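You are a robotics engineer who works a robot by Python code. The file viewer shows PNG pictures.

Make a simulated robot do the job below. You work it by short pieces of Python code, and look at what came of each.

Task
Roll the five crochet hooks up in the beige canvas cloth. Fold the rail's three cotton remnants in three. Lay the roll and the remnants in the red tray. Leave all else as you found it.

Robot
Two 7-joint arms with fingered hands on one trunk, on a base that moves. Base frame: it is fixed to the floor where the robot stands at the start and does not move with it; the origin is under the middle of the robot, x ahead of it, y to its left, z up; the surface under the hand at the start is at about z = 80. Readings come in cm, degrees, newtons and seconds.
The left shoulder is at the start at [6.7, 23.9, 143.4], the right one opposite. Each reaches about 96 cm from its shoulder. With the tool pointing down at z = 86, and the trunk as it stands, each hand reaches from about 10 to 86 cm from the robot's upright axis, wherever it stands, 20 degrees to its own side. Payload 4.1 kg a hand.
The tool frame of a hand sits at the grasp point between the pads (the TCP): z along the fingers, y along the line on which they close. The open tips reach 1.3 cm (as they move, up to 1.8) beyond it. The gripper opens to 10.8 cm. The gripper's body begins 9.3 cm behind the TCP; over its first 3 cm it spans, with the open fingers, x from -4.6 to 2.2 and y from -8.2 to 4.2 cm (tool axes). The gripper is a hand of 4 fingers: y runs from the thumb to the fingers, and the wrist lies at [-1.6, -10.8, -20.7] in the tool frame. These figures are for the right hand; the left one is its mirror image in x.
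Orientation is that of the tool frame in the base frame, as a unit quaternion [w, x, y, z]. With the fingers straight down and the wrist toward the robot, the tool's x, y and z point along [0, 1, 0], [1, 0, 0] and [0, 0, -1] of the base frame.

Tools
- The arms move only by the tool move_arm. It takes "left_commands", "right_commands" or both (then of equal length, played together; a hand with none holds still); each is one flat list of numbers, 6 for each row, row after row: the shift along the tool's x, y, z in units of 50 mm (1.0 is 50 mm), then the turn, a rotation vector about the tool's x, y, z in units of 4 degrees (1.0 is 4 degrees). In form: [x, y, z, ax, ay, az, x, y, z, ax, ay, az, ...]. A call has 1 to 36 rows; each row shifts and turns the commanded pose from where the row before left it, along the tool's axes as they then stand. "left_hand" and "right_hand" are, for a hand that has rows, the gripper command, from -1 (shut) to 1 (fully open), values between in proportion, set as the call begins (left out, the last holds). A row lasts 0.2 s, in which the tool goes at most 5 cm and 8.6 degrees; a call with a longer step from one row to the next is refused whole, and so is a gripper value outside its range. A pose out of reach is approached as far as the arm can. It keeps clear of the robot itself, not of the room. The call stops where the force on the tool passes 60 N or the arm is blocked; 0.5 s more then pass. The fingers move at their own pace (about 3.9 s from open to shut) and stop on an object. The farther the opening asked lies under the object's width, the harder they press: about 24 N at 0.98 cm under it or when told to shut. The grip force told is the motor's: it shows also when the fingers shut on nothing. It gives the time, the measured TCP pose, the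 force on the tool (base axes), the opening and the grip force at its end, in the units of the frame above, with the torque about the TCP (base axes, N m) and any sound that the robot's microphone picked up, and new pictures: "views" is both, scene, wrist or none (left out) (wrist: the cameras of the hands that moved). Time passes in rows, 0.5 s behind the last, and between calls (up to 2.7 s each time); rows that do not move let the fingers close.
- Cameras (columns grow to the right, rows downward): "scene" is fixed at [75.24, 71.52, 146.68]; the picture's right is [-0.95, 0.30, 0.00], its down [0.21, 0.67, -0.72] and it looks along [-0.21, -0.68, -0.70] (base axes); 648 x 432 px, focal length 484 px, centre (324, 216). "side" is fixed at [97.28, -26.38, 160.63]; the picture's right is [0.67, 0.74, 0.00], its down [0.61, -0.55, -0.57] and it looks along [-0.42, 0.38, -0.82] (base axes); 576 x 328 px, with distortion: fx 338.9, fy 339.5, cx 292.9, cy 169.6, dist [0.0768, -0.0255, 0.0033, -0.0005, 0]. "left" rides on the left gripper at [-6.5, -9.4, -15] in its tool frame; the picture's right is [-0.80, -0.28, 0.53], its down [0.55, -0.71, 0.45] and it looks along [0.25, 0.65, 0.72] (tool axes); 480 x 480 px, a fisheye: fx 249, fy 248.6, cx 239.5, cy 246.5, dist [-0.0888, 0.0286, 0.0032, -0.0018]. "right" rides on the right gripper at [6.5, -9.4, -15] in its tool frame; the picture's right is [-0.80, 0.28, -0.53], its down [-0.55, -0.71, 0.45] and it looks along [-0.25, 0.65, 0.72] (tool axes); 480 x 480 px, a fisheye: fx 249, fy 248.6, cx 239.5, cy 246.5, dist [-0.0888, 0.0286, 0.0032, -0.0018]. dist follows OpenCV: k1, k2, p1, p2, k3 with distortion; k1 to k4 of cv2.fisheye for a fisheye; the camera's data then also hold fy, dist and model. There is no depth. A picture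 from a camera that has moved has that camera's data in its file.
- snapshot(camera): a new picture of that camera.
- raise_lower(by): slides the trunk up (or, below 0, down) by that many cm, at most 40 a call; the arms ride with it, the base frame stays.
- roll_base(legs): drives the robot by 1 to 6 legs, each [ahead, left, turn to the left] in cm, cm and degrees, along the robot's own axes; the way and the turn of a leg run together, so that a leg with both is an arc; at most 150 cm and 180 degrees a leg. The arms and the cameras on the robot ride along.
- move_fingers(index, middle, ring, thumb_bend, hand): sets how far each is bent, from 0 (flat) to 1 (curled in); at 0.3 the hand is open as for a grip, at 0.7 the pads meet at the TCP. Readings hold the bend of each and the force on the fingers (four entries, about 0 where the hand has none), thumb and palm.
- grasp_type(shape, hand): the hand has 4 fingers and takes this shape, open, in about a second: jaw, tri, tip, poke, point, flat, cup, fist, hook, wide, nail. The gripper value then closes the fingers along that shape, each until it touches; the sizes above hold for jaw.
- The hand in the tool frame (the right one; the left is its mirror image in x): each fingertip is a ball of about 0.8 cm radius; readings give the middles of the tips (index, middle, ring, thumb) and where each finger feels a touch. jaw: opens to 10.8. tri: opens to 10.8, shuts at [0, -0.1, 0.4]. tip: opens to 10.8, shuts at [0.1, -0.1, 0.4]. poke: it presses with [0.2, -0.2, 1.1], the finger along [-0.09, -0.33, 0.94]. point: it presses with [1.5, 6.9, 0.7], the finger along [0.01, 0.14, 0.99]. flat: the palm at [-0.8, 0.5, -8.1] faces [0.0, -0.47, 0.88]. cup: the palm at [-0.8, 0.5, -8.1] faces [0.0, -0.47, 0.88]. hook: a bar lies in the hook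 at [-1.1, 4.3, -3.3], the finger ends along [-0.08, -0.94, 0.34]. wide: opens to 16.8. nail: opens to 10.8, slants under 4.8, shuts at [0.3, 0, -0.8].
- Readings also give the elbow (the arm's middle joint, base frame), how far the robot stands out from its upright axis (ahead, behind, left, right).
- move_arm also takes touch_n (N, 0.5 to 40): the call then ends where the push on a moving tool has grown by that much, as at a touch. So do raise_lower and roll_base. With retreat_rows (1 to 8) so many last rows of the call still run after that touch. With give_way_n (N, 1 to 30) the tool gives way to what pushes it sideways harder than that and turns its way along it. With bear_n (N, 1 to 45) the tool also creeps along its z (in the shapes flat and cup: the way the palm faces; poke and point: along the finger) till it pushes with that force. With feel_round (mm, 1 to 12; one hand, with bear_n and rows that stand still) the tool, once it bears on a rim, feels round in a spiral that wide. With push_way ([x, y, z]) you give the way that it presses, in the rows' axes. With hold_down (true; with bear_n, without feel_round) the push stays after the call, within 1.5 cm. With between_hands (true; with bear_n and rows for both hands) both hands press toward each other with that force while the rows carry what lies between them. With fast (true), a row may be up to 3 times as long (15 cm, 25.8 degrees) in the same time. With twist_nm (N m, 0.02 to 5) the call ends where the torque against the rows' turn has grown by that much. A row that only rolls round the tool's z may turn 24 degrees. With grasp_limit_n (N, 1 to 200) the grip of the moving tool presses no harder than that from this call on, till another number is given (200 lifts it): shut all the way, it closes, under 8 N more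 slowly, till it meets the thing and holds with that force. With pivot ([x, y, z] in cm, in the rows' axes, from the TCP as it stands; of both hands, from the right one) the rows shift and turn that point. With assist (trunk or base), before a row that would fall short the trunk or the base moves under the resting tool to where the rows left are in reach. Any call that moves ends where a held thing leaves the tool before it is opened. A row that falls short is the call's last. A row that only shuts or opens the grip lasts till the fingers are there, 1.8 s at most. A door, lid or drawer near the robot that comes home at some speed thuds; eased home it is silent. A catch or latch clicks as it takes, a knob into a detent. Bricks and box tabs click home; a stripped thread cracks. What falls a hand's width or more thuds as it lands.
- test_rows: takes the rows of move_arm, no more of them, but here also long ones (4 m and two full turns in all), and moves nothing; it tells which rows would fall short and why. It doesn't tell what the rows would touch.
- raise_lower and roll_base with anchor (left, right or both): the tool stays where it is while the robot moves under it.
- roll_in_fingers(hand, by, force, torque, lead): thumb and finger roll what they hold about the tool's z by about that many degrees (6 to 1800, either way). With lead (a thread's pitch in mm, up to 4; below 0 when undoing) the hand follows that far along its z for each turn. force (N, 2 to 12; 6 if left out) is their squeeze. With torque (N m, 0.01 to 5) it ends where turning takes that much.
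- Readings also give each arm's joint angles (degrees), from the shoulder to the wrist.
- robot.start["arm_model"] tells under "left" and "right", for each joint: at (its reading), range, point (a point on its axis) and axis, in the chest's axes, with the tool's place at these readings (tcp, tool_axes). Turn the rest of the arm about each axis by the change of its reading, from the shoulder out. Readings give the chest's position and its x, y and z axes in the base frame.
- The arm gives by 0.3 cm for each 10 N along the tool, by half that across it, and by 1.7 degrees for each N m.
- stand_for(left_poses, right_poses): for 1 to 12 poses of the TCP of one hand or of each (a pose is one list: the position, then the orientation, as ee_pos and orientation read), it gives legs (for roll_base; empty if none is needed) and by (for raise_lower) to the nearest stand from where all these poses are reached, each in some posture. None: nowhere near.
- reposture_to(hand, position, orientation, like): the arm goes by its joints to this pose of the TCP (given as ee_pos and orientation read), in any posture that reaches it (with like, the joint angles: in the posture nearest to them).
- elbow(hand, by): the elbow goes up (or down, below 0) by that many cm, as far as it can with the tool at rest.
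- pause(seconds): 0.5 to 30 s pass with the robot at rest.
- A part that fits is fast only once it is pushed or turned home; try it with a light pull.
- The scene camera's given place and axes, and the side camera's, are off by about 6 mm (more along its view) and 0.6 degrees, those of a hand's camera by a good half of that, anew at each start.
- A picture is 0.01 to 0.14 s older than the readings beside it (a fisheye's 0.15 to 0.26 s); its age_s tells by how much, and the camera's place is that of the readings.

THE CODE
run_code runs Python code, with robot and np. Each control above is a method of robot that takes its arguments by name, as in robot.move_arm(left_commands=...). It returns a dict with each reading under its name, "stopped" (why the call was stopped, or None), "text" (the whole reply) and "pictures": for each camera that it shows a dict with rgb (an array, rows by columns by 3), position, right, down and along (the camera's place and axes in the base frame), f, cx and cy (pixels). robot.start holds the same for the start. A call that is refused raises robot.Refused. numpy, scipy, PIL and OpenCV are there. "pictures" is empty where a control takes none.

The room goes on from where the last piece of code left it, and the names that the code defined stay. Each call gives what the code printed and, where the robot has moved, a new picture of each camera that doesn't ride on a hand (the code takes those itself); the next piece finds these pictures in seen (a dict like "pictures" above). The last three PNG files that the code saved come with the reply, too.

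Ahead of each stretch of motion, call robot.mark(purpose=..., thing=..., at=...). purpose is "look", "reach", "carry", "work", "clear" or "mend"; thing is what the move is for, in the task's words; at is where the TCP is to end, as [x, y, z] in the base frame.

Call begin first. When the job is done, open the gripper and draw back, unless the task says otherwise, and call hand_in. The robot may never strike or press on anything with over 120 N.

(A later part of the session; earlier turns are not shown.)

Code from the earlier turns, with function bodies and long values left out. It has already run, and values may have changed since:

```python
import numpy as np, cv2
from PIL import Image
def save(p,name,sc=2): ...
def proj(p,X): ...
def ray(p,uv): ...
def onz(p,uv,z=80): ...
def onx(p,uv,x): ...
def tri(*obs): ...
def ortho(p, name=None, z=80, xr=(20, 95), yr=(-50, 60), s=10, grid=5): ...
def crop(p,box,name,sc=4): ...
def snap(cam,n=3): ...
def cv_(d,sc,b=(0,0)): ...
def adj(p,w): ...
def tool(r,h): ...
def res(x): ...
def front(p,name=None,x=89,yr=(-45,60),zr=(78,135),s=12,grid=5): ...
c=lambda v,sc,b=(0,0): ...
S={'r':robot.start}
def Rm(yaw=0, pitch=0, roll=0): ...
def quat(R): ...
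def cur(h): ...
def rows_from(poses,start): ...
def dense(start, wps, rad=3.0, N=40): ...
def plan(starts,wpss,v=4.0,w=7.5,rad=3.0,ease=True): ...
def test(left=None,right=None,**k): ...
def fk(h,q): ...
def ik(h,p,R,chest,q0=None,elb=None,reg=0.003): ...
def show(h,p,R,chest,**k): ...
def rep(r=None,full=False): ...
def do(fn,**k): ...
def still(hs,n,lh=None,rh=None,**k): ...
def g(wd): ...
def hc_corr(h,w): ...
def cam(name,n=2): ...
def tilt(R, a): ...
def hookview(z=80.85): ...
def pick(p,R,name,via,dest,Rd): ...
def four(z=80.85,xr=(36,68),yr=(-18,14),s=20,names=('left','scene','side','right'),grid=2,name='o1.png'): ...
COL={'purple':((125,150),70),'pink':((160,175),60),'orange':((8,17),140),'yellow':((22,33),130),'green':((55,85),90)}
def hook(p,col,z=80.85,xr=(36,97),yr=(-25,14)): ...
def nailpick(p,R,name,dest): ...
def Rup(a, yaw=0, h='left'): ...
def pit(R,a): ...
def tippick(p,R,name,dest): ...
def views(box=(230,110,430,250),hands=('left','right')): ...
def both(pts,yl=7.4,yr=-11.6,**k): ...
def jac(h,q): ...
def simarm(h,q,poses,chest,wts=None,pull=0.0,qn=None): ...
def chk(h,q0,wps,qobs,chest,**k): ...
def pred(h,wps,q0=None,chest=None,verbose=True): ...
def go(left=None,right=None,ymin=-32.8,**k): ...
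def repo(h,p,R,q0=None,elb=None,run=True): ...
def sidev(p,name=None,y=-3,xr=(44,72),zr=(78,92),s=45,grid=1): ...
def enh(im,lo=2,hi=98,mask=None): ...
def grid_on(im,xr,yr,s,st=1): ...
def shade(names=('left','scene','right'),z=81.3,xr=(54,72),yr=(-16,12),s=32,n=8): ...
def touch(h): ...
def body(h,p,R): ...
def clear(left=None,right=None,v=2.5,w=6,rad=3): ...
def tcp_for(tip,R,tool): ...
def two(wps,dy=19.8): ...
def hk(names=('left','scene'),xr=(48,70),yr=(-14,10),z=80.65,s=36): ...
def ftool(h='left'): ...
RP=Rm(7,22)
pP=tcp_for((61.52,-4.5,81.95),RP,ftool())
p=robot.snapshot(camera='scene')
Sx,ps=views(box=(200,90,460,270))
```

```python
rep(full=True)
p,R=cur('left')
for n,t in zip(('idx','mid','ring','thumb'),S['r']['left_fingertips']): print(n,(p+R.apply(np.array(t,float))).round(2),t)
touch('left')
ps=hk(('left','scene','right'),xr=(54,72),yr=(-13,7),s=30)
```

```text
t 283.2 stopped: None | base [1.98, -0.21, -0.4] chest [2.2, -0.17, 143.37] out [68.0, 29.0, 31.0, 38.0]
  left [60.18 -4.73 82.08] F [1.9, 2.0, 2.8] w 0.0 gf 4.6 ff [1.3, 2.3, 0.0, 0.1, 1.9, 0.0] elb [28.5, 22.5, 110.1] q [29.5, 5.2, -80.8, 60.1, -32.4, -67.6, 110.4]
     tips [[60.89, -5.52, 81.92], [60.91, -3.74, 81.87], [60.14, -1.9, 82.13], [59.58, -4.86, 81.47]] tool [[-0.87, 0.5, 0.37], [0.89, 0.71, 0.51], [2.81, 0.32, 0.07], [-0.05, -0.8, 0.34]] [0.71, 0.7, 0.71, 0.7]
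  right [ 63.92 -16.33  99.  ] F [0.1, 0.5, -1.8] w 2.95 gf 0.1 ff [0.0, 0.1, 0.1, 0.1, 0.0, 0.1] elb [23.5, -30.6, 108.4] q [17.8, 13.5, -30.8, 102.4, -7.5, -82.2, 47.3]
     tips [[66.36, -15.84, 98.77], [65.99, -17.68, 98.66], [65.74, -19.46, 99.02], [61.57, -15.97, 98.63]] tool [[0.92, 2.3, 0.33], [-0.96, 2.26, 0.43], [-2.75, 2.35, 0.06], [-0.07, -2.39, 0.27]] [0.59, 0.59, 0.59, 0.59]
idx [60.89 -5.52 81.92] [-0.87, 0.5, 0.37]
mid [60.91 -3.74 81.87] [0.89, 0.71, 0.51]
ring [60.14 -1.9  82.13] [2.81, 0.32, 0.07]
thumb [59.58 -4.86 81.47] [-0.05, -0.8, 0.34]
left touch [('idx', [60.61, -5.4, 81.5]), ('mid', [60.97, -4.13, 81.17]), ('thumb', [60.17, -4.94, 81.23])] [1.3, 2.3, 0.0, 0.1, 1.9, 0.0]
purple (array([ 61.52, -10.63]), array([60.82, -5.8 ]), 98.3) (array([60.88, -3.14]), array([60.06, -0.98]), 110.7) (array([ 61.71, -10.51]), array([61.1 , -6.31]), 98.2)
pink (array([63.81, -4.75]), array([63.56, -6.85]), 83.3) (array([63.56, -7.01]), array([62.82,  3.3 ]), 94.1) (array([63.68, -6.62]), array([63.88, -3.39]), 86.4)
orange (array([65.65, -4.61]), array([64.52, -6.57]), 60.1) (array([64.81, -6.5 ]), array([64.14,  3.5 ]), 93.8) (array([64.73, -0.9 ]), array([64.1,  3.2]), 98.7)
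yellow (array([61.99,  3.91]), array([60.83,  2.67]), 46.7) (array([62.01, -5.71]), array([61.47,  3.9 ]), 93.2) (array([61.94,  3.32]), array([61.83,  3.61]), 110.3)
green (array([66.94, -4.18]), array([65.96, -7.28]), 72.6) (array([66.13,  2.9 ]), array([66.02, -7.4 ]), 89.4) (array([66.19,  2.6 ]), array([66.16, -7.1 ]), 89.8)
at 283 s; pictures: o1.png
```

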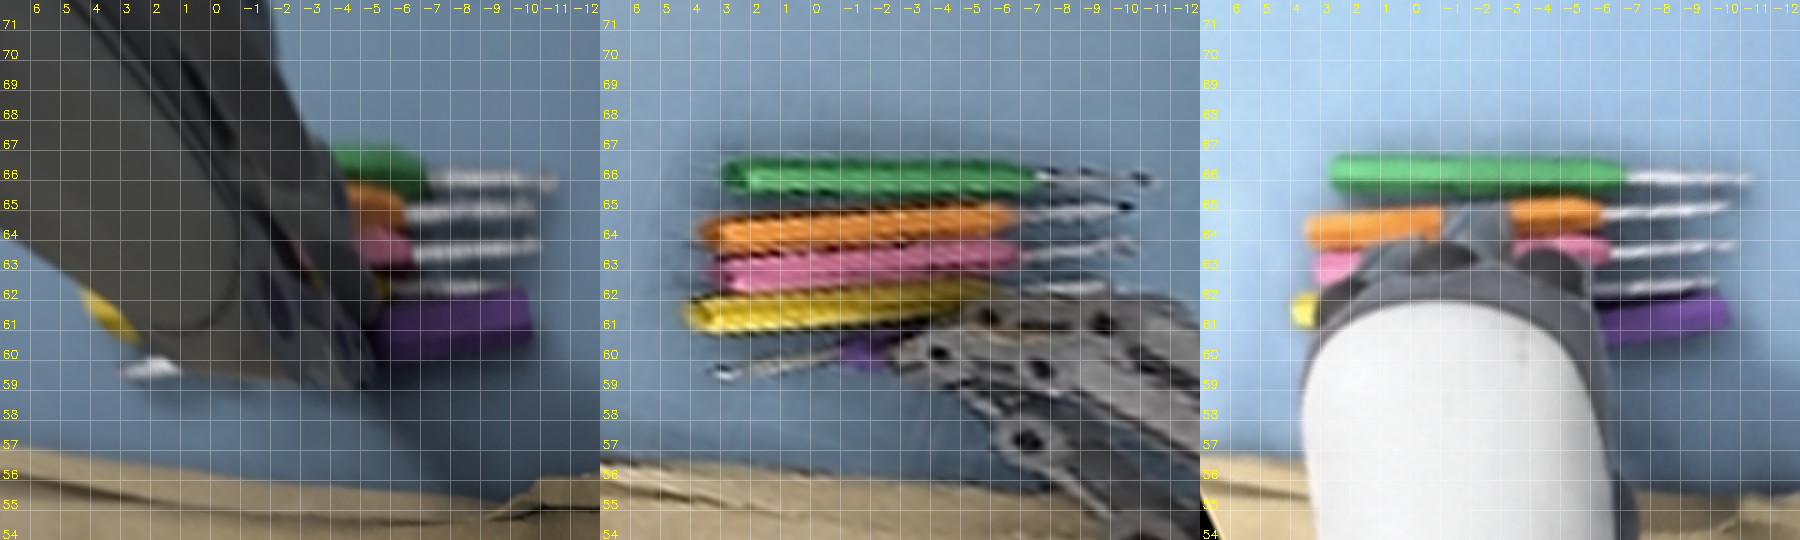

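```python
th=[-0.05,-0.8,0.34]
R=Rm(4,30)
robot.mark(purpose='mend',thing='crochet hooks',at=tcp_for([63.9,-2.6,81.68],R,th).round(1).tolist())
wp=[(tcp_for([59.9,-4.4,82.7],Rm(6,25),th),Rm(6,25)),(tcp_for([61.2,-2.8,82.6],R,th),R),(tcp_for([61.25,-2.8,81.68],R,th),R),(tcp_for([63.8,-2.65,81.68],R,th),R)]
r=go(left=wp,v=0.7,rad=0.3);rep(full=True);touch('left')
ps=hk(('left','scene','right'),xr=(54,76),yr=(-13,7),s=30)
```

```text
t 285.9 stopped: None | base [1.98, -0.21, -0.4] chest [2.25, -0.16, 143.41] out [68.0, 29.0, 32.0, 38.0]
  left [64.31 -2.56 82.32] F [1.4, 0.4, 1.1] w 0.0 gf 3.1 ff [0.1, 0.0, 0.0, 0.0, 0.1, 0.1] elb [30.3, 23.5, 111.1] q [32.6, 7.2, -84.5, 53.0, -40.2, -62.3, 120.1]
     tips [[65.01, -3.39, 82.13], [64.79, -1.53, 82.16], [64.25, 0.32, 82.45], [63.91, -2.68, 81.71]] tool [[-0.88, 0.46, 0.49], [1.0, 0.4, 0.41], [2.88, 0.18, -0.05], [-0.09, -0.66, 0.32]] [0.7, 0.71, 0.71, 0.71]
  right [ 63.95 -16.33  98.99] F [-0.4, 0.5, -2.8] w 2.95 gf 0.0 ff [0.0, 0.0, 0.0, 0.0, 0.0, 0.0] elb [23.5, -30.6, 108.5] q [17.8, 13.5, -30.9, 102.4, -7.5, -82.1, 47.3]
     tips [[66.39, -15.84, 98.76], [66.02, -17.68, 98.65], [65.77, -19.46, 99.01], [61.6, -15.97, 98.62]] tool [[0.92, 2.3, 0.33], [-0.96, 2.26, 0.43], [-2.75, 2.35, 0.06], [-0.07, -2.39, 0.27]] [0.59, 0.59, 0.59, 0.59]
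left touch [] [0.1, 0.0, 0.0, 0.0, 0.1, 0.1]
purple (array([ 61.61, -10.66]), array([60.09, -0.85]), 98.8) (array([60.54, -5.09]), array([60.28, -0.9 ]), 93.6) (array([60.64, -3.46]), array([ 61.69, -10.43]), 98.6)
pink (array([67.5 , -2.83]), array([66.61, -6.69]), 77.1) (array([66.82, -6.71]), array([66.05,  3.59]), 94.3) (array([66.82, -6.42]), array([66.5 , -3.51]), 96.3)
orange (array([68.8 , -2.57]), array([68.51, -6.18]), 85.3) (array([67.44,  3.7 ]), array([68.12, -6.3 ]), 93.9) (array([68.1, -2. ]), array([67.98, -6.01]), 88.3)
yellow (array([64.89, -2.86]), array([64.74, -5.93]), 87.3) (array([64.51,  4.1 ]), array([64.79, -0.92]), 93.2) (array([65.17, -5.59]), array([64.78, -3.47]), 100.4)
green (array([70.23, -2.5 ]), array([69.56, -7.29]), 82.0) (array([69.29,  2.9 ]), array([69.36, -7.5 ]), 90.4) (array([69.44,  2.6 ]), array([69.24, -7.11]), 88.8)
at 286 s; pictures: scene, side, o1.png
```

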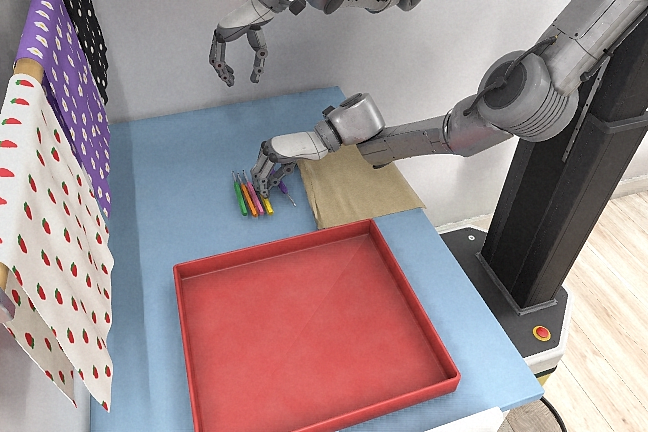

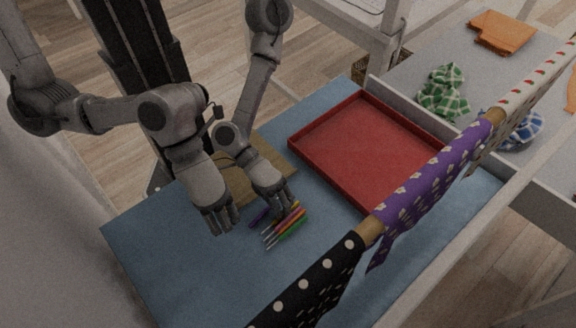

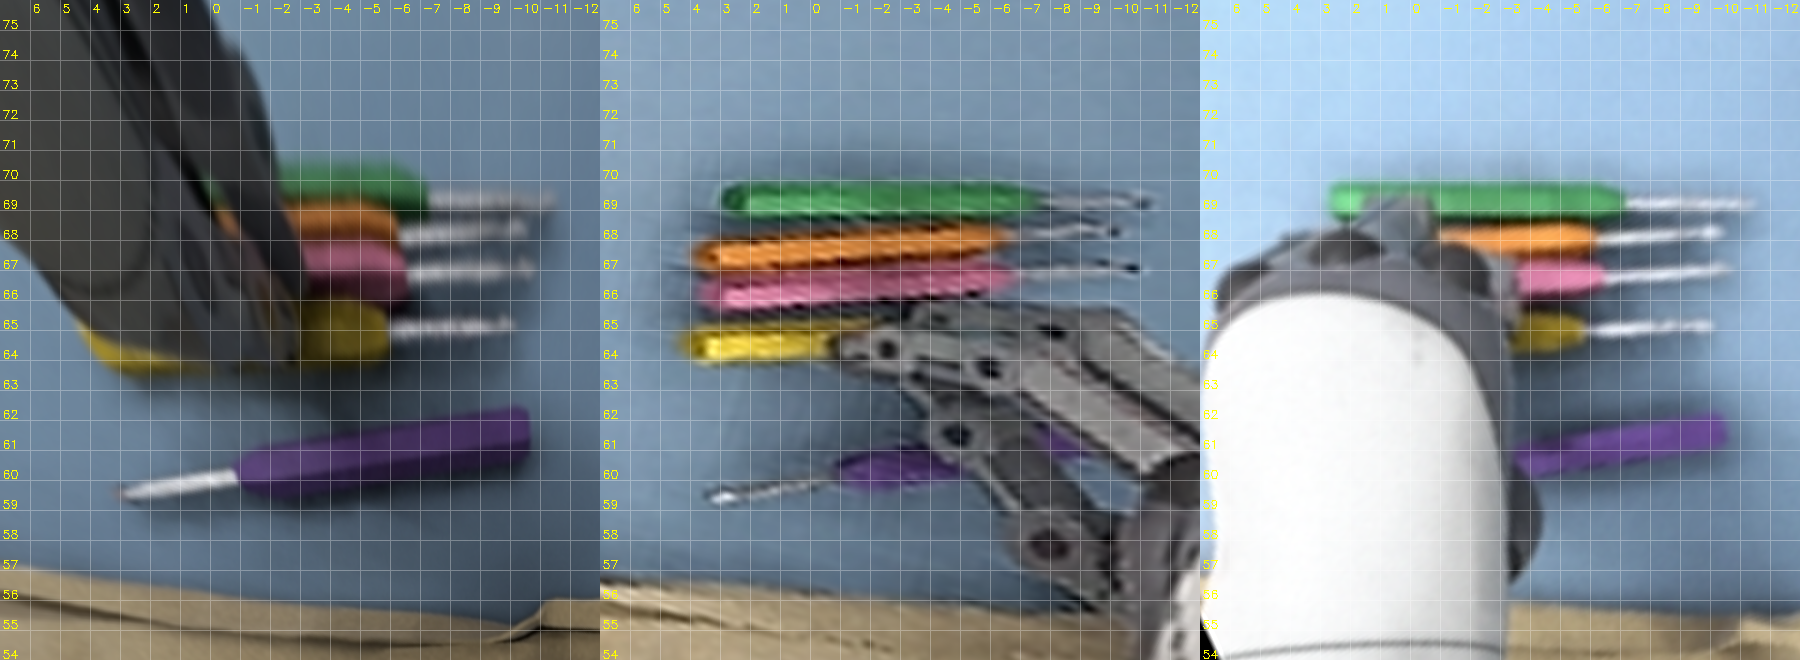

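```python
import linecache
ks=[k for k in linecache.cache if str(k).startswith('code')]
ks=sorted(ks,key=lambda s:int(s[4:]))
robot.mark(purpose='reach',thing='purple crochet hook',at=[60.62,-4.3,81.2])
Rp=Rm(8.8,0)
r=go(left=[([63.6,-2.9,84.2],Rm(5,22)),([61.3,-4.0,85.0],Rp)],v=1.5,w=6,rad=1)
do('grasp_type',shape='tip',hand='left')
r=go(left=[([60.62,-4.3,82.9],Rp)],lh=g(2.3),v=0.25,hold=2);rep(full=True)
ps=four(z=80.3,xr=(32,72),yr=(-18,14),s=20,names=('left','scene','right'))
for k in COL: print(k,*[hook(p,k,z=80.62,xr=(54,76),yr=(-13,7)) for p in ps])
```

```text
t 291.7 stopped: None | base [1.98, -0.21, -0.4] chest [2.26, -0.17, 143.32] out [68.0, 29.0, 31.0, 38.0]
  left [60.6  -4.25 82.93] F [0.0, 0.6, 0.0] w 2.2 gf 0.0 ff [0.0, 0.1, 0.0, 0.0, 0.1, 0.0] elb [31.3, 23.1, 111.7] q [33.5, 6.6, -71.7, 68.5, -4.1, -69.6, 90.0]
     tips [[62.29, -4.16, 82.52], [60.09, -3.34, 88.14], [59.38, -1.77, 89.09], [58.85, -4.47, 82.68]] tool [[-0.17, 1.68, 0.41], [0.99, -0.38, -5.21], [2.65, -0.84, -6.15], [0.05, -1.76, 0.25]] [0.63, 0.94, 0.96, 0.62]
  right [ 63.94 -16.34  99.  ] F [0.4, 0.3, -2.5] w 2.95 gf 0.1 ff [0.1, 0.0, 0.1, 0.0, 0.0, 0.0] elb [23.5, -30.6, 108.4] q [17.8, 13.5, -30.8, 102.6, -7.5, -82.3, 47.3]
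     tips [[66.38, -15.85, 98.77], [66.01, -17.69, 98.66], [65.76, -19.47, 99.02], [61.59, -15.98, 98.63]] tool [[0.92, 2.3, 0.33], [-0.96, 2.26, 0.43], [-2.75, 2.35, 0.06], [-0.07, -2.39, 0.27]] [0.59, 0.59, 0.59, 0.59]
purple (array([ 61.59, -10.59]), array([60.61, -3.77]), 98.1) (array([60.82, -6.36]), array([60.19, -0.91]), 96.6) (array([ 61.66, -10.5 ]), array([61.01, -5.43]), 97.4)
pink (array([66.7, -6.6]), array([66.66, -2.41]), 90.6) (array([66.8 , -6.72]), array([66.02,  3.5 ]), 94.4) (array([66.91, -6.41]), array([66.84, -4.82]), 92.5)
orange (array([68.19, -2.09]), array([68.14, -6.21]), 89.3) (array([67.44,  3.7 ]), array([68.1 , -6.31]), 93.8) (array([68.29, -4.54]), array([68.02, -6.02]), 79.6)
yellow (array([65.13, -3.25]), array([64.79, -5.82]), 82.6) (array([64.95, -5.9 ]), array([64.52,  4.1 ]), 92.4) (array([65.3 , -5.49]), array([64.69, -5.41]), 172.2)
green (array([69.31, -7.23]), array([69.63, -1.78]), 86.6) (array([69.26,  2.9 ]), array([69.37, -7.5 ]), 90.6) (array([69.77, -3.18]), array([69.27, -7.13]), 82.8)
at 292 s; pictures: scene, side, o1.png
```

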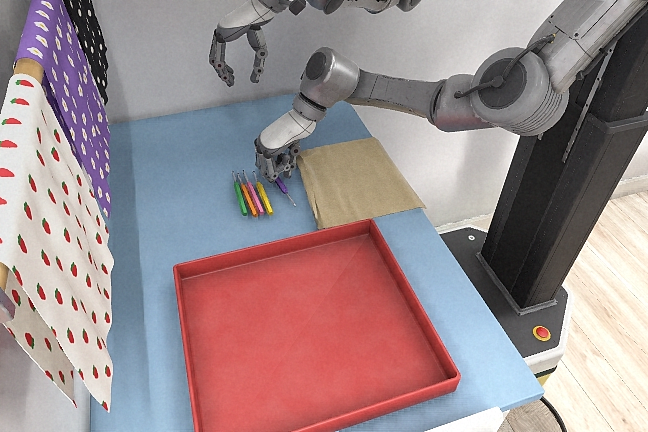

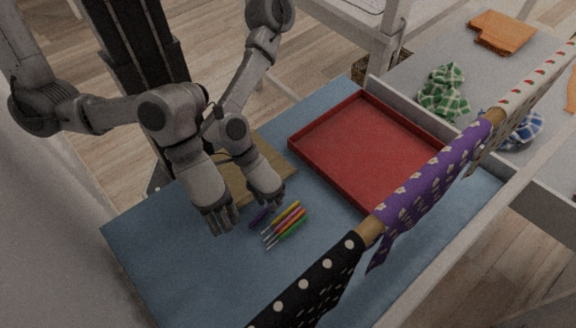

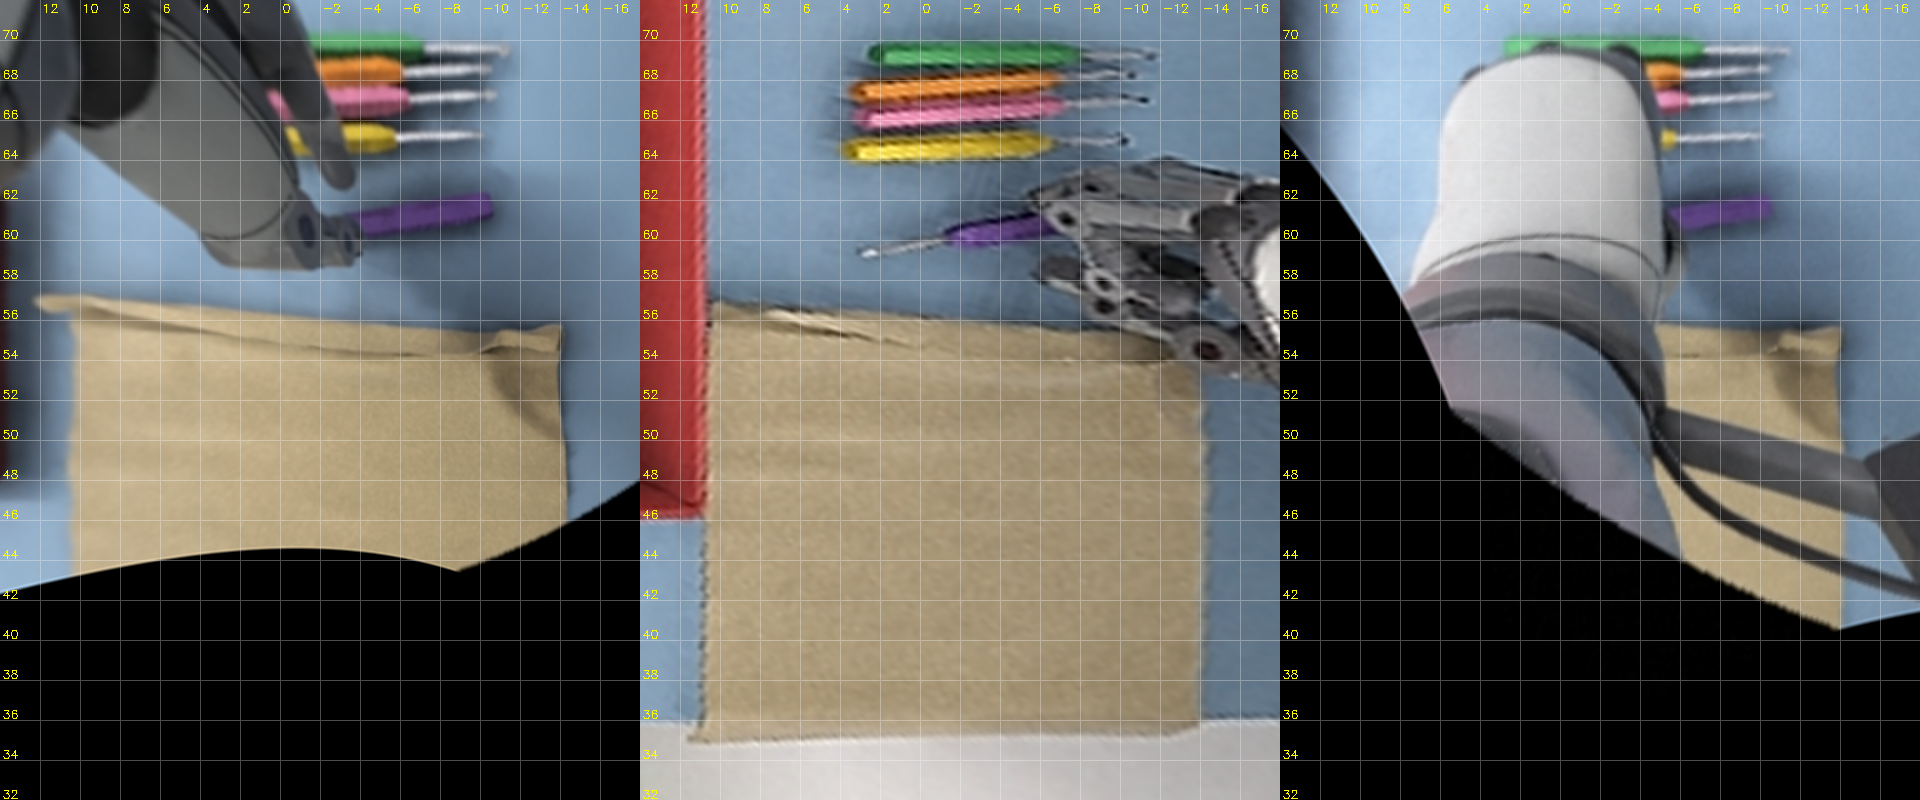

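```python
Rp=Rm(8.8,3)
r=tippick([60.62,-4.3],Rp,'purple crochet hook',[52.3,-0.5,81.65])
if 0.7<r['left_grip_width']<1.6:
    r=go(left=[([58,-3,84.2],Rm(6,3)),([52.8,-0.6,83.6],Rm(0.5,3)),([52.3,-0.5,82.3],Rm(0.5,3))],v=2.2,rad=1.2);rep(full=True)
ps=four(z=81.7,xr=(44,72),yr=(-16,12),s=22,names=('left','scene','right'),grid=1)
print(*[hook(p,'purple',z=81.7,xr=(44,62),yr=(-13,9)) for p in ps])
```

```text
> left_touch: [-, -, -, [-0.33, -2.34, 1.34]]
   > left_touch: [-, -, -, [-0.23, -2.23, 1.27]]
   > left_touch: [[-0.11, 0.4, 0.62], -, -, [-0.04, -0.85, 0.58]]
t 295.4 stopped: None | base [1.98, -0.21, -0.4] chest [2.22, -0.18, 143.33] out [68.0, 29.0, 31.0, 38.0]
  left [60.63 -4.31 81.4 ] F [1.2, 1.2, 2.9] w 0.95 gf 4.6 ff [4.4, 0.0, 0.1, 0.1, 5.0, 0.1] elb [30.5, 22.6, 111.2] q [32.4, 5.8, -73.2, 64.8, -8.9, -66.3, 93.7]
     tips [[61.49, -4.23, 81.02], [59.94, -3.55, 87.42], [59.26, -1.72, 88.23], [59.26, -4.49, 81.07]] tool [[-0.05, 0.84, 0.42], [0.82, -0.27, -6.04], [2.73, -0.62, -6.88], [0.03, -1.4, 0.26]] [0.69, 0.99, 1.0, 0.65]
  right [ 63.93 -16.35  99.  ] F [-0.4, 0.9, -2.5] w 2.95 gf 0.1 ff [0.1, 0.1, 0.1, 0.0, 0.1, 0.0] elb [23.5, -30.6, 108.4] q [17.8, 13.5, -30.8, 102.5, -7.5, -82.3, 47.3]
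     tips [[66.37, -15.86, 98.77], [66.0, -17.7, 98.66], [65.75, -19.48, 99.02], [61.58, -15.99, 98.63]] tool [[0.92, 2.3, 0.33], [-0.96, 2.26, 0.43], [-2.75, 2.35, 0.06], [-0.07, -2.39, 0.27]] [0.59, 0.59, 0.59, 0.59]
   > left_touch: [[-0.1, 0.41, 0.61], -, -, [-0.02, -0.7, 0.54]]
t 297.0 stopped: None | base [1.98, -0.21, -0.4] chest [2.25, -0.17, 143.32] out [68.0, 29.0, 31.0, 38.0]
  left [60.26 -4.28 83.02] F [0.3, 1.3, -0.1] w 0.95 gf 4.5 ff [4.0, 0.0, 0.0, 0.1, 3.8, 0.0] elb [30.5, 23.2, 111.2] q [32.1, 6.6, -72.4, 68.9, -8.9, -69.8, 92.1]
  right [ 63.95 -16.37  98.9 ] F [0.7, 0.0, -2.0] w 2.95 gf 0.0 ff [0.0, 0.0, 0.0, 0.1, 0.0, 0.1] elb [23.5, -30.6, 108.4] q [17.7, 13.5, -30.8, 102.4, -7.5, -82.1, 47.3]
   > left_touch: [[-0.14, 0.45, 0.57], -, -, [-0.04, -0.74, 0.41]]
t 298.7 stopped: None | base [1.98, -0.21, -0.4] chest [2.24, -0.16, 143.35] out [68.0, 29.0, 38.0, 38.0]
  left [52.3  -0.55 82.27] F [1.9, 0.6, -1.8] w 0.95 gf 4.7 ff [4.0, 0.1, 0.0, 0.0, 3.9, 0.0] elb [25.9, 30.8, 109.5] q [23.9, 16.8, -76.4, 85.7, -14.5, -69.8, 89.5]
     tips [[53.16, -0.59, 81.89], [51.71, 0.29, 88.28], [51.3, 2.35, 89.17], [50.92, -0.54, 81.94]] tool [[-0.05, 0.84, 0.42], [0.82, -0.27, -6.04], [2.88, -0.61, -6.95], [0.03, -1.4, 0.26]] [0.69, 1.0, 1.0, 0.65]
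  right [ 63.98 -16.36  98.89] F [0.4, -0.6, -0.4] w 2.95 gf 0.0 ff [0.0, 0.0, 0.0, 0.0, 0.0, 0.1] elb [23.5, -30.6, 108.4] q [17.8, 13.5, -30.8, 102.3, -7.4, -82.0, 47.3]
     tips [[66.42, -15.87, 98.66], [66.05, -17.71, 98.55], [65.8, -19.49, 98.91], [61.63, -16.0, 98.52]] tool [[0.92, 2.3, 0.33], [-0.96, 2.26, 0.43], [-2.75, 2.35, 0.06], [-0.07, -2.39, 0.27]] [0.59, 0.59, 0.59, 0.59]
(array([52.24,  0.42]), array([51.82, -6.92]), 86.7) (array([52.44,  2.92]), array([52.04, -1.03]), 84.1) (array([52.3, -6.9]), array([52.31, -0.3 ]), 89.9)
at 299 s; pictures: scene, side, o1.png
```

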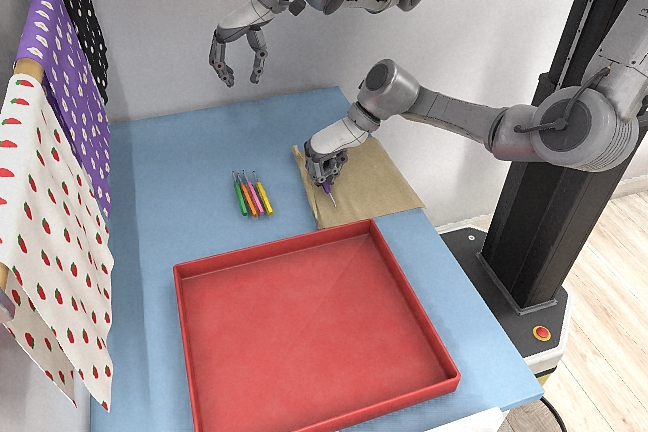

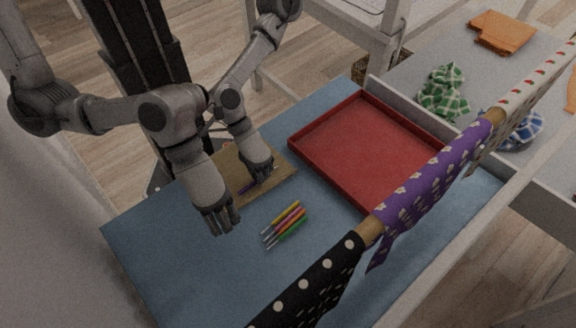

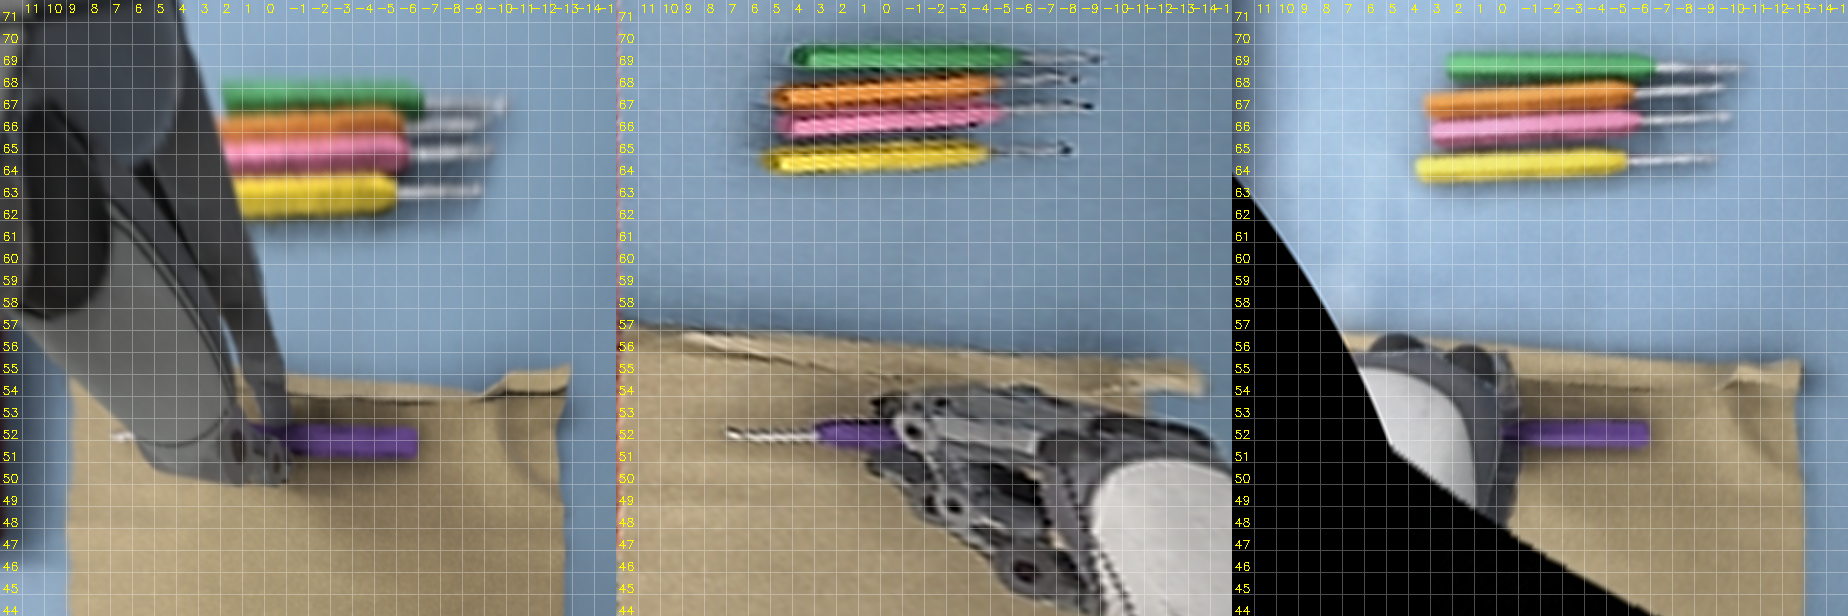

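```python
r=go(left=[([52.5,-0.5,81.8],Rm(0.5,3))],v=0.6,ease=False)
r=still(['left'],1,lh=g(1.7))
def drawpick(xg,y,yaw,name,dest,via,draw=1.0):
    R=Rm(yaw,3);u=np.array([np.cos(np.radians(yaw)),np.sin(np.radians(yaw)),0])
    p=np.array([xg,y,82.04])-1.70*u
    robot.mark(purpose='reach',thing=name,at=(p-(draw+0.2)*u+[0,0,-0.64]).round(1).tolist())
    r=go(left=via+[(p+[0,0,1.2],R)],lh=g(2.3),v=2.5,rad=1.0)
    r=go(left=[(p,R),(p-draw*u+[0,0,-0.03],R),(p-(draw+0.2)*u+[0,0,-0.64],R)],v=0.55,rad=0.2,ease=False);touch('left')
    r=still(['left'],1,lh=-1,grasp_limit_n=5,bear_n=2);touch('left')
    robot.mark(purpose='carry',thing=name,at=dest)
    q=cur('left')[0]
    r=go(left=[([q[0]-0.4,q[1],83.0],R)],v=0.9,ease=False);rep(full=True)
    return r
r=drawpick(65.6,-1.9,2.5,'yellow crochet hook',[51,-1.2,82.3],[([52.3,-0.5,84.3],Rm(0.5,3)),([58,-1.2,84.6],Rm(2,3))])
ps=four(z=80.7,xr=(44,72),yr=(-16,12),s=22,names=('left','scene','right'),grid=1)
for k in COL: print(k,*[hook(p,k,z=80.7 if k!='yellow' else 82.2,xr=(44,76),yr=(-13,9)) for p in ps])
```

```text
> left_touch: [[-0.11, 0.38, 0.61], -, -, [0.03, -0.71, 0.48]]
   > left_touch: [[0.06, 1.88, 0.79], -, -, -]
left touch [('idx', [64.8, -1.95, 81.19])] [10.4, 0.0, 0.1, 0.0, 0.0, 0.1]
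   > left_touch: [[-0.03, 0.98, 0.8], -, -, -]
left touch [('idx', [63.7, -2.01, 81.2])] [0.9, 0.1, 0.1, 0.0, 0.0, 0.0]
t 310.3 stopped: None | base [1.98, -0.21, -0.4] chest [2.25, -0.16, 143.31] out [68.0, 29.0, 34.0, 38.0]
  left [62.27 -2.01 82.92] F [-0.3, 3.9, -0.1] w 0.77 gf 0.0 ff [0.1, 0.0, 0.0, 0.0, 0.0, 0.0] elb [31.7, 26.0, 112.0] q [33.5, 11.1, -72.8, 70.2, -6.0, -63.0, 87.1]
     tips [[63.91, -1.98, 82.67], [61.56, -1.07, 88.07], [61.07, 0.66, 89.03], [61.77, -2.15, 82.54]] tool [[-0.04, 1.63, 0.33], [0.98, -0.42, -5.17], [2.73, -0.79, -6.15], [-0.12, -0.52, 0.36]] [0.63, 0.93, 0.96, 0.7]
  right [ 63.94 -16.36  98.91] F [-0.5, -1.5, 0.1] w 2.95 gf 0.1 ff [0.1, 0.0, 0.0, 0.1, 0.1, 0.1] elb [23.5, -30.6, 108.3] q [17.7, 13.5, -30.8, 102.5, -7.5, -82.1, 47.3]
     tips [[66.38, -15.87, 98.68], [66.01, -17.71, 98.57], [65.76, -19.49, 98.93], [61.59, -16.0, 98.54]] tool [[0.92, 2.3, 0.33], [-0.96, 2.26, 0.43], [-2.75, 2.35, 0.06], [-0.07, -2.39, 0.27]] [0.59, 0.59, 0.59, 0.59]
purple (array([52.44,  3.  ]), array([52.14, -6.81]), 88.3) (array([52.42,  2.81]), array([52.09, -7.2 ]), 88.1) (array([52.56,  0.32]), array([52.14, -6.71]), 86.7)
pink (array([66.8 , -6.62]), array([66.52, -1.43]), 93.1) (array([66.86, -6.62]), array([66.13,  3.59]), 94.1) (array([66.98, -6.42]), array([66.63, -1.95]), 94.5)
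orange (array([68.22, -6.21]), array([68.07, -1.3 ]), 91.8) (array([68.14, -6.3 ]), array([67.49,  3.8 ]), 93.7) (array([68.21, -6.11]), array([68.04, -1.99]), 92.4)
yellow (array([62.62, -2.46]), array([62.34, -6.23]), 85.7) (array([64.08,  5.6 ]), array([63.77, -1.2 ]), 87.4) (array([63.21, -2.4 ]), array([63.06, -5.91]), 87.5)
green (array([69.64, -0.79]), array([69.34, -7.33]), 87.4) (array([69.31,  3.  ]), array([69.4, -7.4]), 90.5) (array([69.53, -1.59]), array([69.43, -7.11]), 89.0)
at 310 s; pictures: scene, side, o1.png
```

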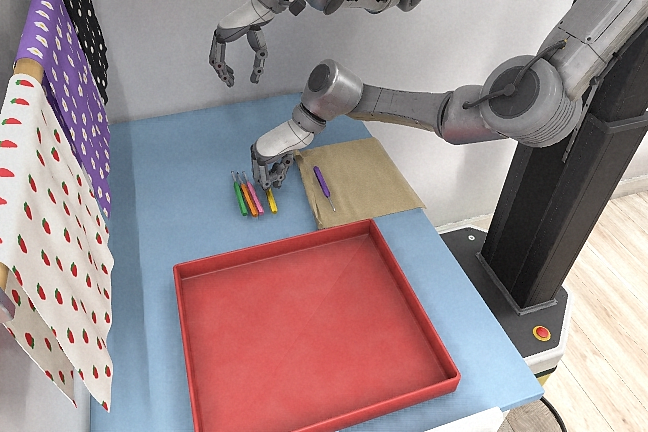

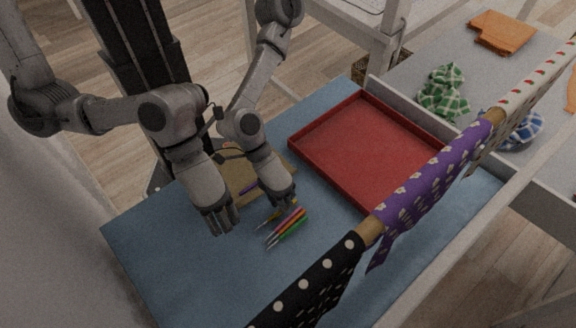

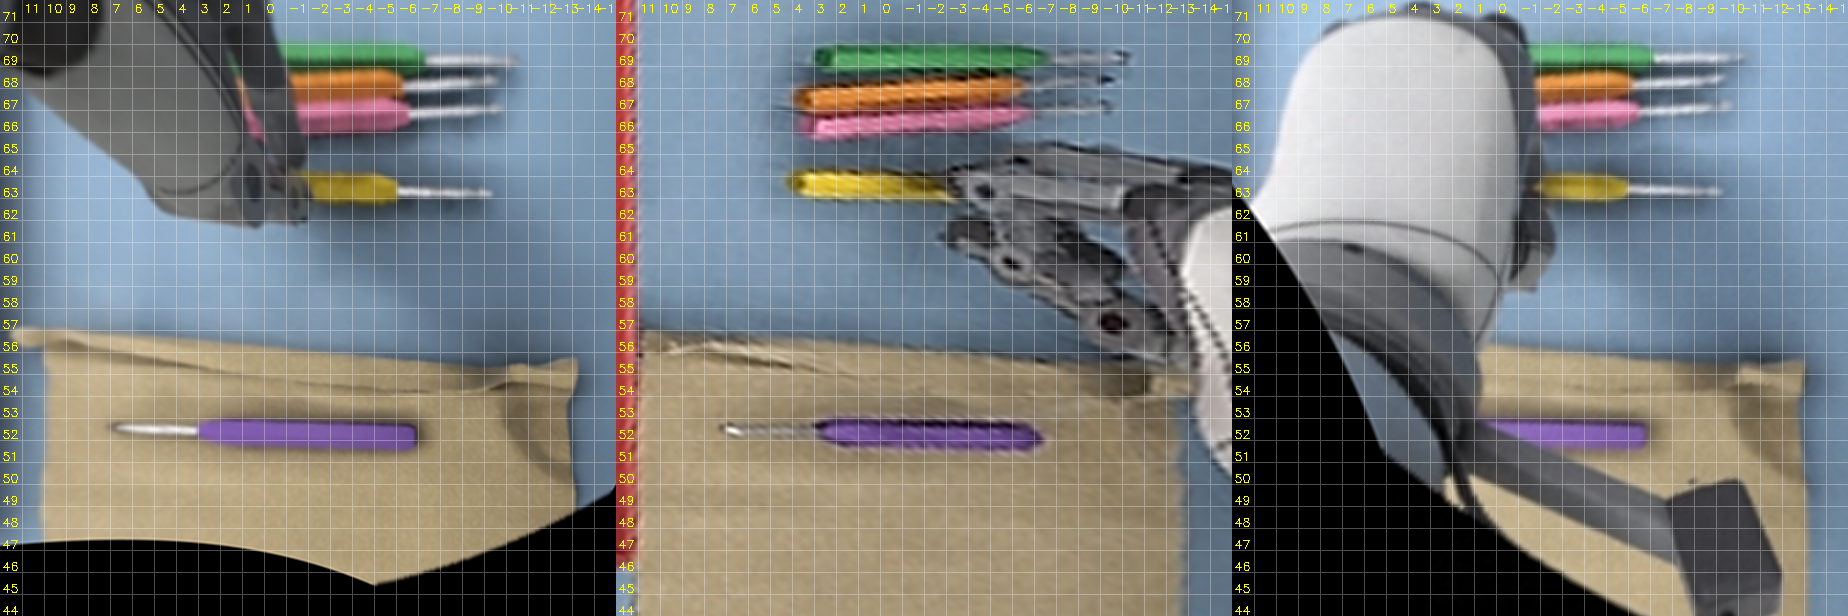

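```python
for k in ('yellow','pink','orange','green'): print(k,*[hook(p,k,z=80.62,xr=(58,76),yr=(-13,9)) for p in ps])
Image.fromarray(np.hstack([ortho(p,None,z=80.62,xr=(60,72),yr=(-12,6),s=36,grid=1) for p in ps])).save('o1.png')
crop(ps[0],(190,220,350,340),'c1.png',8)
```

```text
yellow (array([63.67, -1.76]), array([63.32, -6.02]), 85.3) (array([63.79,  4.  ]), array([63.51, -3.  ]), 87.7) (array([63.62, -2.1 ]), array([63.46, -5.81]), 87.6)
pink (array([66.87, -6.59]), array([66.6 , -1.42]), 92.9) (array([66.86, -6.8 ]), array([66.12,  3.5 ]), 94.1) (array([67.02, -6.42]), array([66.66, -1.94]), 94.7)
orange (array([68.29, -6.21]), array([68.15, -1.2 ]), 91.6) (array([68.13, -6.4 ]), array([67.49,  3.71]), 93.7) (array([68.06, -1.92]), array([68.25, -6.12]), 92.5)
green (array([69.73, -0.79]), array([69.42, -7.33]), 87.3) (array([69.31,  2.9 ]), array([69.38, -7.5 ]), 90.4) (array([69.58, -1.59]), array([69.43, -7.11]), 88.5)
at 310 s; pictures: o1.png, c1.png
```

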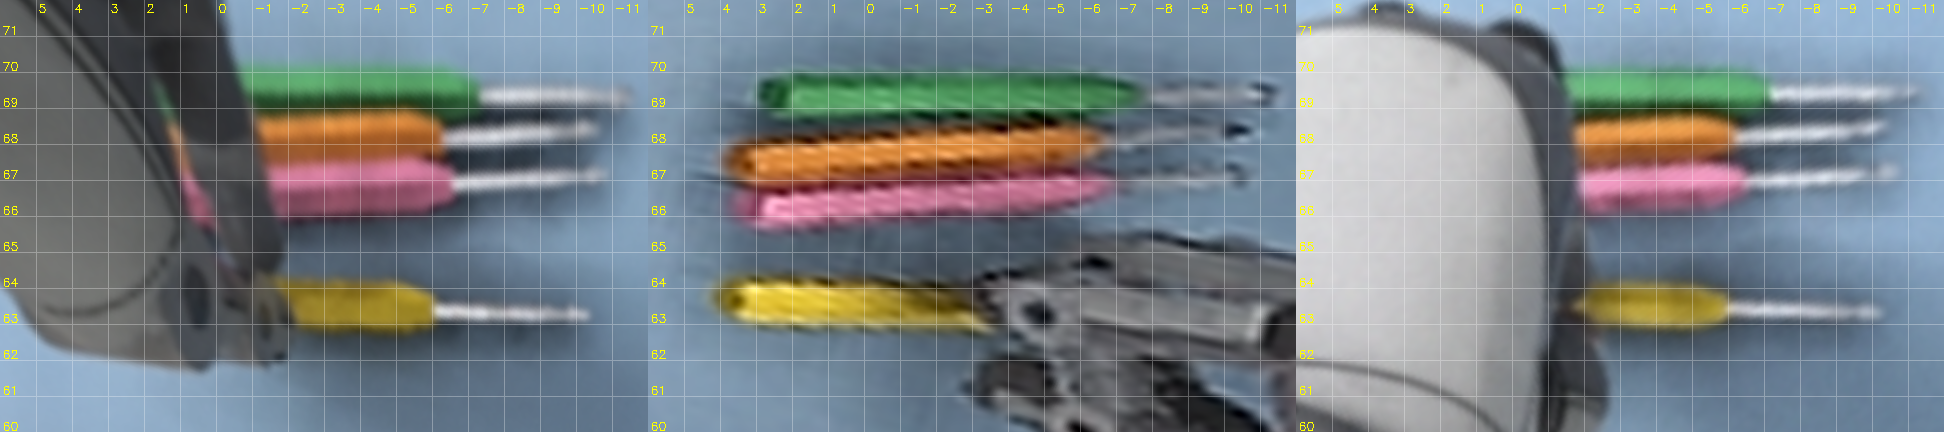

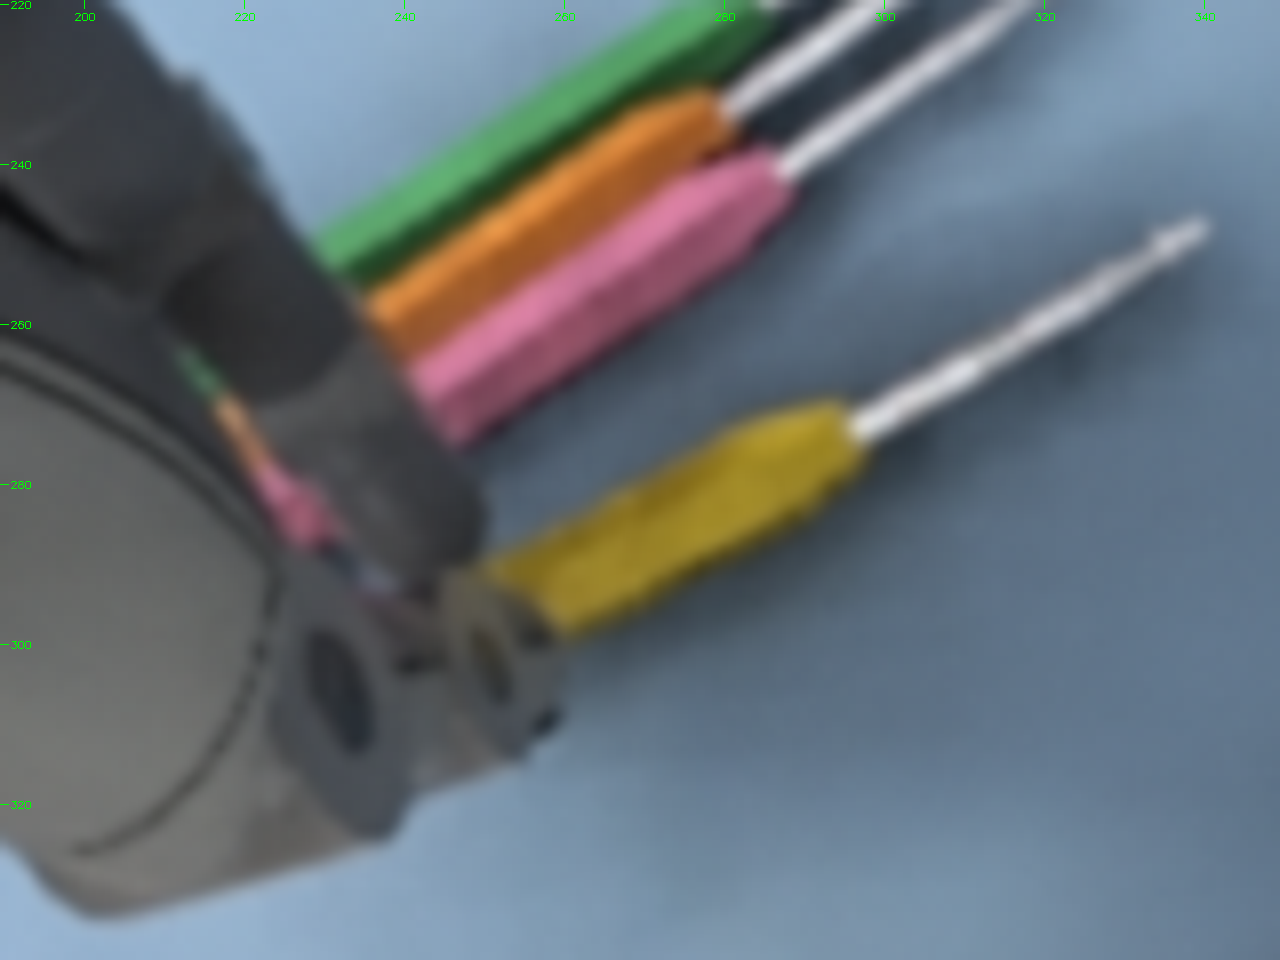

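```python
robot.mark(purpose='mend',thing='yellow crochet hook',at=[63.45,-1.9,81.3])
Ry=Rm(-2.5,0)
r=go(left=[([63.45,-1.9,82.85],Ry)],lh=g(2.15),v=0.4,hold=2);rep(full=True)
r=go(left=[([63.45,-1.9,81.3],Ry)],v=1.0);touch('left');rep(full=True)
```

```text
t 311.8 stopped: None | base [1.98, -0.21, -0.4] chest [2.27, -0.15, 143.31] out [68.0, 29.0, 34.0, 38.0]
  left [63.44 -1.9  82.91] F [1.2, 1.8, 0.2] w 1.67 gf 0.1 ff [0.0, 0.0, 0.0, 0.0, 0.0, 0.2] elb [32.9, 26.4, 113.0] q [35.7, 12.1, -72.7, 69.4, -0.3, -59.0, 81.3]
     tips [[65.26, -1.96, 82.41], [63.12, -0.86, 87.94], [62.68, 0.9, 88.94], [61.59, -1.66, 82.5]] tool [[0.02, 1.82, 0.51], [1.02, -0.33, -5.03], [2.76, -0.84, -6.04], [0.16, -1.86, 0.4]] [0.62, 0.93, 0.95, 0.65]
  right [ 63.94 -16.36  98.9 ] F [0.1, -0.8, 0.0] w 2.95 gf 0.0 ff [0.0, 0.1, 0.0, 0.0, 0.0, 0.0] elb [23.5, -30.6, 108.3] q [17.7, 13.5, -30.8, 102.5, -7.5, -82.2, 47.3]
     tips [[66.38, -15.87, 98.67], [66.01, -17.71, 98.56], [65.76, -19.49, 98.92], [61.59, -16.0, 98.53]] tool [[0.92, 2.3, 0.33], [-0.96, 2.26, 0.43], [-2.75, 2.35, 0.06], [-0.07, -2.39, 0.27]] [0.59, 0.59, 0.59, 0.59]
   > left_touch: [[-0.37, 1.99, 1.41], -, -, -]
left touch [('idx', [65.44, -2.28, 79.99])] [1.7, 0.0, 0.0, 0.1, 0.0, 0.0]
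t 312.6 stopped: None | base [1.98, -0.21, -0.4] chest [2.23, -0.14, 143.32] out [68.0, 29.0, 33.0, 38.0]
  left [63.47 -1.83 81.4 ] F [0.9, 1.2, 0.4] w 1.69 gf 0.0 ff [1.7, 0.0, 0.0, 0.1, 0.0, 0.0] elb [32.7, 25.6, 112.8] q [35.5, 10.9, -73.0, 65.7, -0.4, -56.6, 81.5]
     tips [[65.13, -1.93, 80.95], [63.19, -0.8, 86.43], [62.76, 0.95, 87.45], [61.62, -1.59, 81.0]] tool [[-0.03, 1.66, 0.45], [1.02, -0.33, -5.03], [2.76, -0.84, -6.04], [0.16, -1.86, 0.4]] [0.62, 0.93, 0.95, 0.65]
  right [ 63.93 -16.34  98.93] F [0.8, -1.0, 0.5] w 2.95 gf 0.0 ff [0.0, 0.0, 0.1, 0.0, 0.0, 0.1] elb [23.5, -30.6, 108.4] q [17.7, 13.5, -30.8, 102.5, -7.5, -82.1, 47.3]
     tips [[66.37, -15.85, 98.7], [66.0, -17.69, 98.59], [65.75, -19.47, 98.95], [61.58, -15.98, 98.56]] tool [[0.92, 2.3, 0.33], [-0.96, 2.26, 0.43], [-2.75, 2.35, 0.06], [-0.07, -2.39, 0.27]] [0.59, 0.59, 0.59, 0.59]
at 313 s; pictures: scene, side
```

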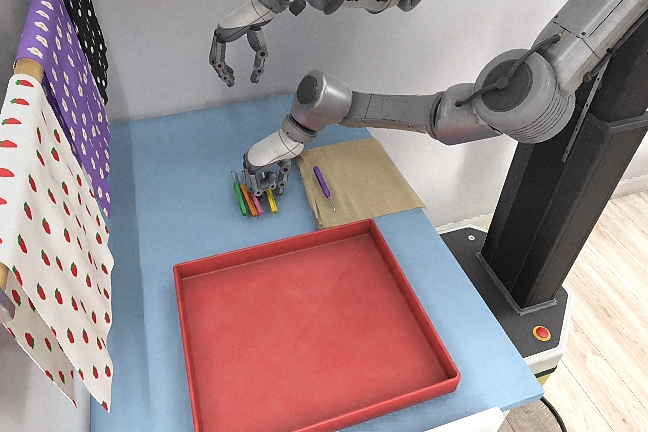

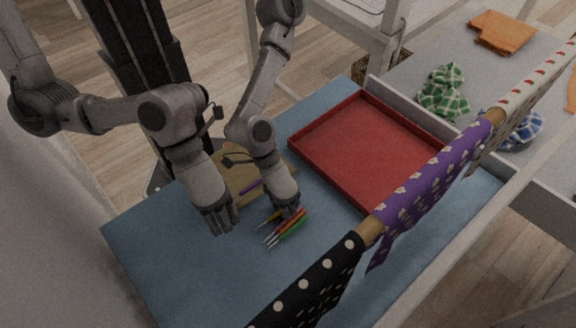

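```python
r=still(['left'],1,lh=-1,grasp_limit_n=5,bear_n=2);touch('left');rep(full=True)
if 0.7<r['left_grip_width']<1.6:
    robot.mark(purpose='carry',thing='yellow crochet hook',at=[51.1,-1.2,82.2])
    q=cur('left')[0]
    Rd=Rm(-1.5,16)
    r=go(left=[([q[0]-0.3,q[1],83.0],Ry),([58,-1.6,84.2],Rm(-2,8)),([51.6,-1.2,83.9],Rd),([51.1,-1.2,82.8],Rd)],v=2.0,rad=1.0);rep(full=True)
ps=four(z=82.1,xr=(44,72),yr=(-16,12),s=22,names=('left','scene','right'),grid=1)
print(*[hook(p,'yellow',z=82.1,xr=(44,62),yr=(-13,9)) for p in ps])
```

```text
> left_touch: [[-0.22, 0.97, 0.83], -, -, [-0.07, -0.49, 0.68]]
left touch [('idx', [64.46, -2.16, 80.6]), ('thumb', [63.01, -1.95, 80.75])] [8.2, 0.1, 0.0, 0.1, 5.7, 0.0]
t 313.9 stopped: None | base [1.98, -0.21, -0.4] chest [2.22, -0.16, 143.31] out [68.0, 29.0, 33.0, 38.0]
  left [63.5  -1.9  81.43] F [0.8, 1.3, 2.9] w 0.33 gf 5.5 ff [8.2, 0.1, 0.0, 0.1, 5.7, 0.0] elb [32.7, 25.6, 112.8] q [35.5, 10.8, -73.0, 65.7, -0.6, -56.6, 81.5]
     tips [[64.73, -2.07, 81.0], [63.25, -1.05, 87.03], [62.85, 0.8, 87.85], [62.37, -1.98, 81.06]] tool [[-0.12, 1.24, 0.43], [0.85, -0.29, -5.6], [2.69, -0.76, -6.41], [-0.13, -1.13, 0.37]] [0.65, 0.96, 0.98, 0.69]
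  right [ 63.93 -16.36  98.92] F [0.6, -1.1, 0.4] w 2.95 gf 0.0 ff [0.0, 0.1, 0.1, 0.0, 0.0, 0.1] elb [23.5, -30.6, 108.4] q [17.7, 13.5, -30.8, 102.5, -7.5, -82.1, 47.3]
     tips [[66.37, -15.87, 98.69], [66.0, -17.71, 98.58], [65.75, -19.49, 98.94], [61.58, -16.0, 98.55]] tool [[0.92, 2.3, 0.33], [-0.96, 2.26, 0.43], [-2.75, 2.35, 0.06], [-0.07, -2.39, 0.27]] [0.59, 0.59, 0.59, 0.59]
(array([62. , -3.9]), array([62. , -5.6]), 90.0) None None
at 314 s; pictures: scene, side, o1.png
```

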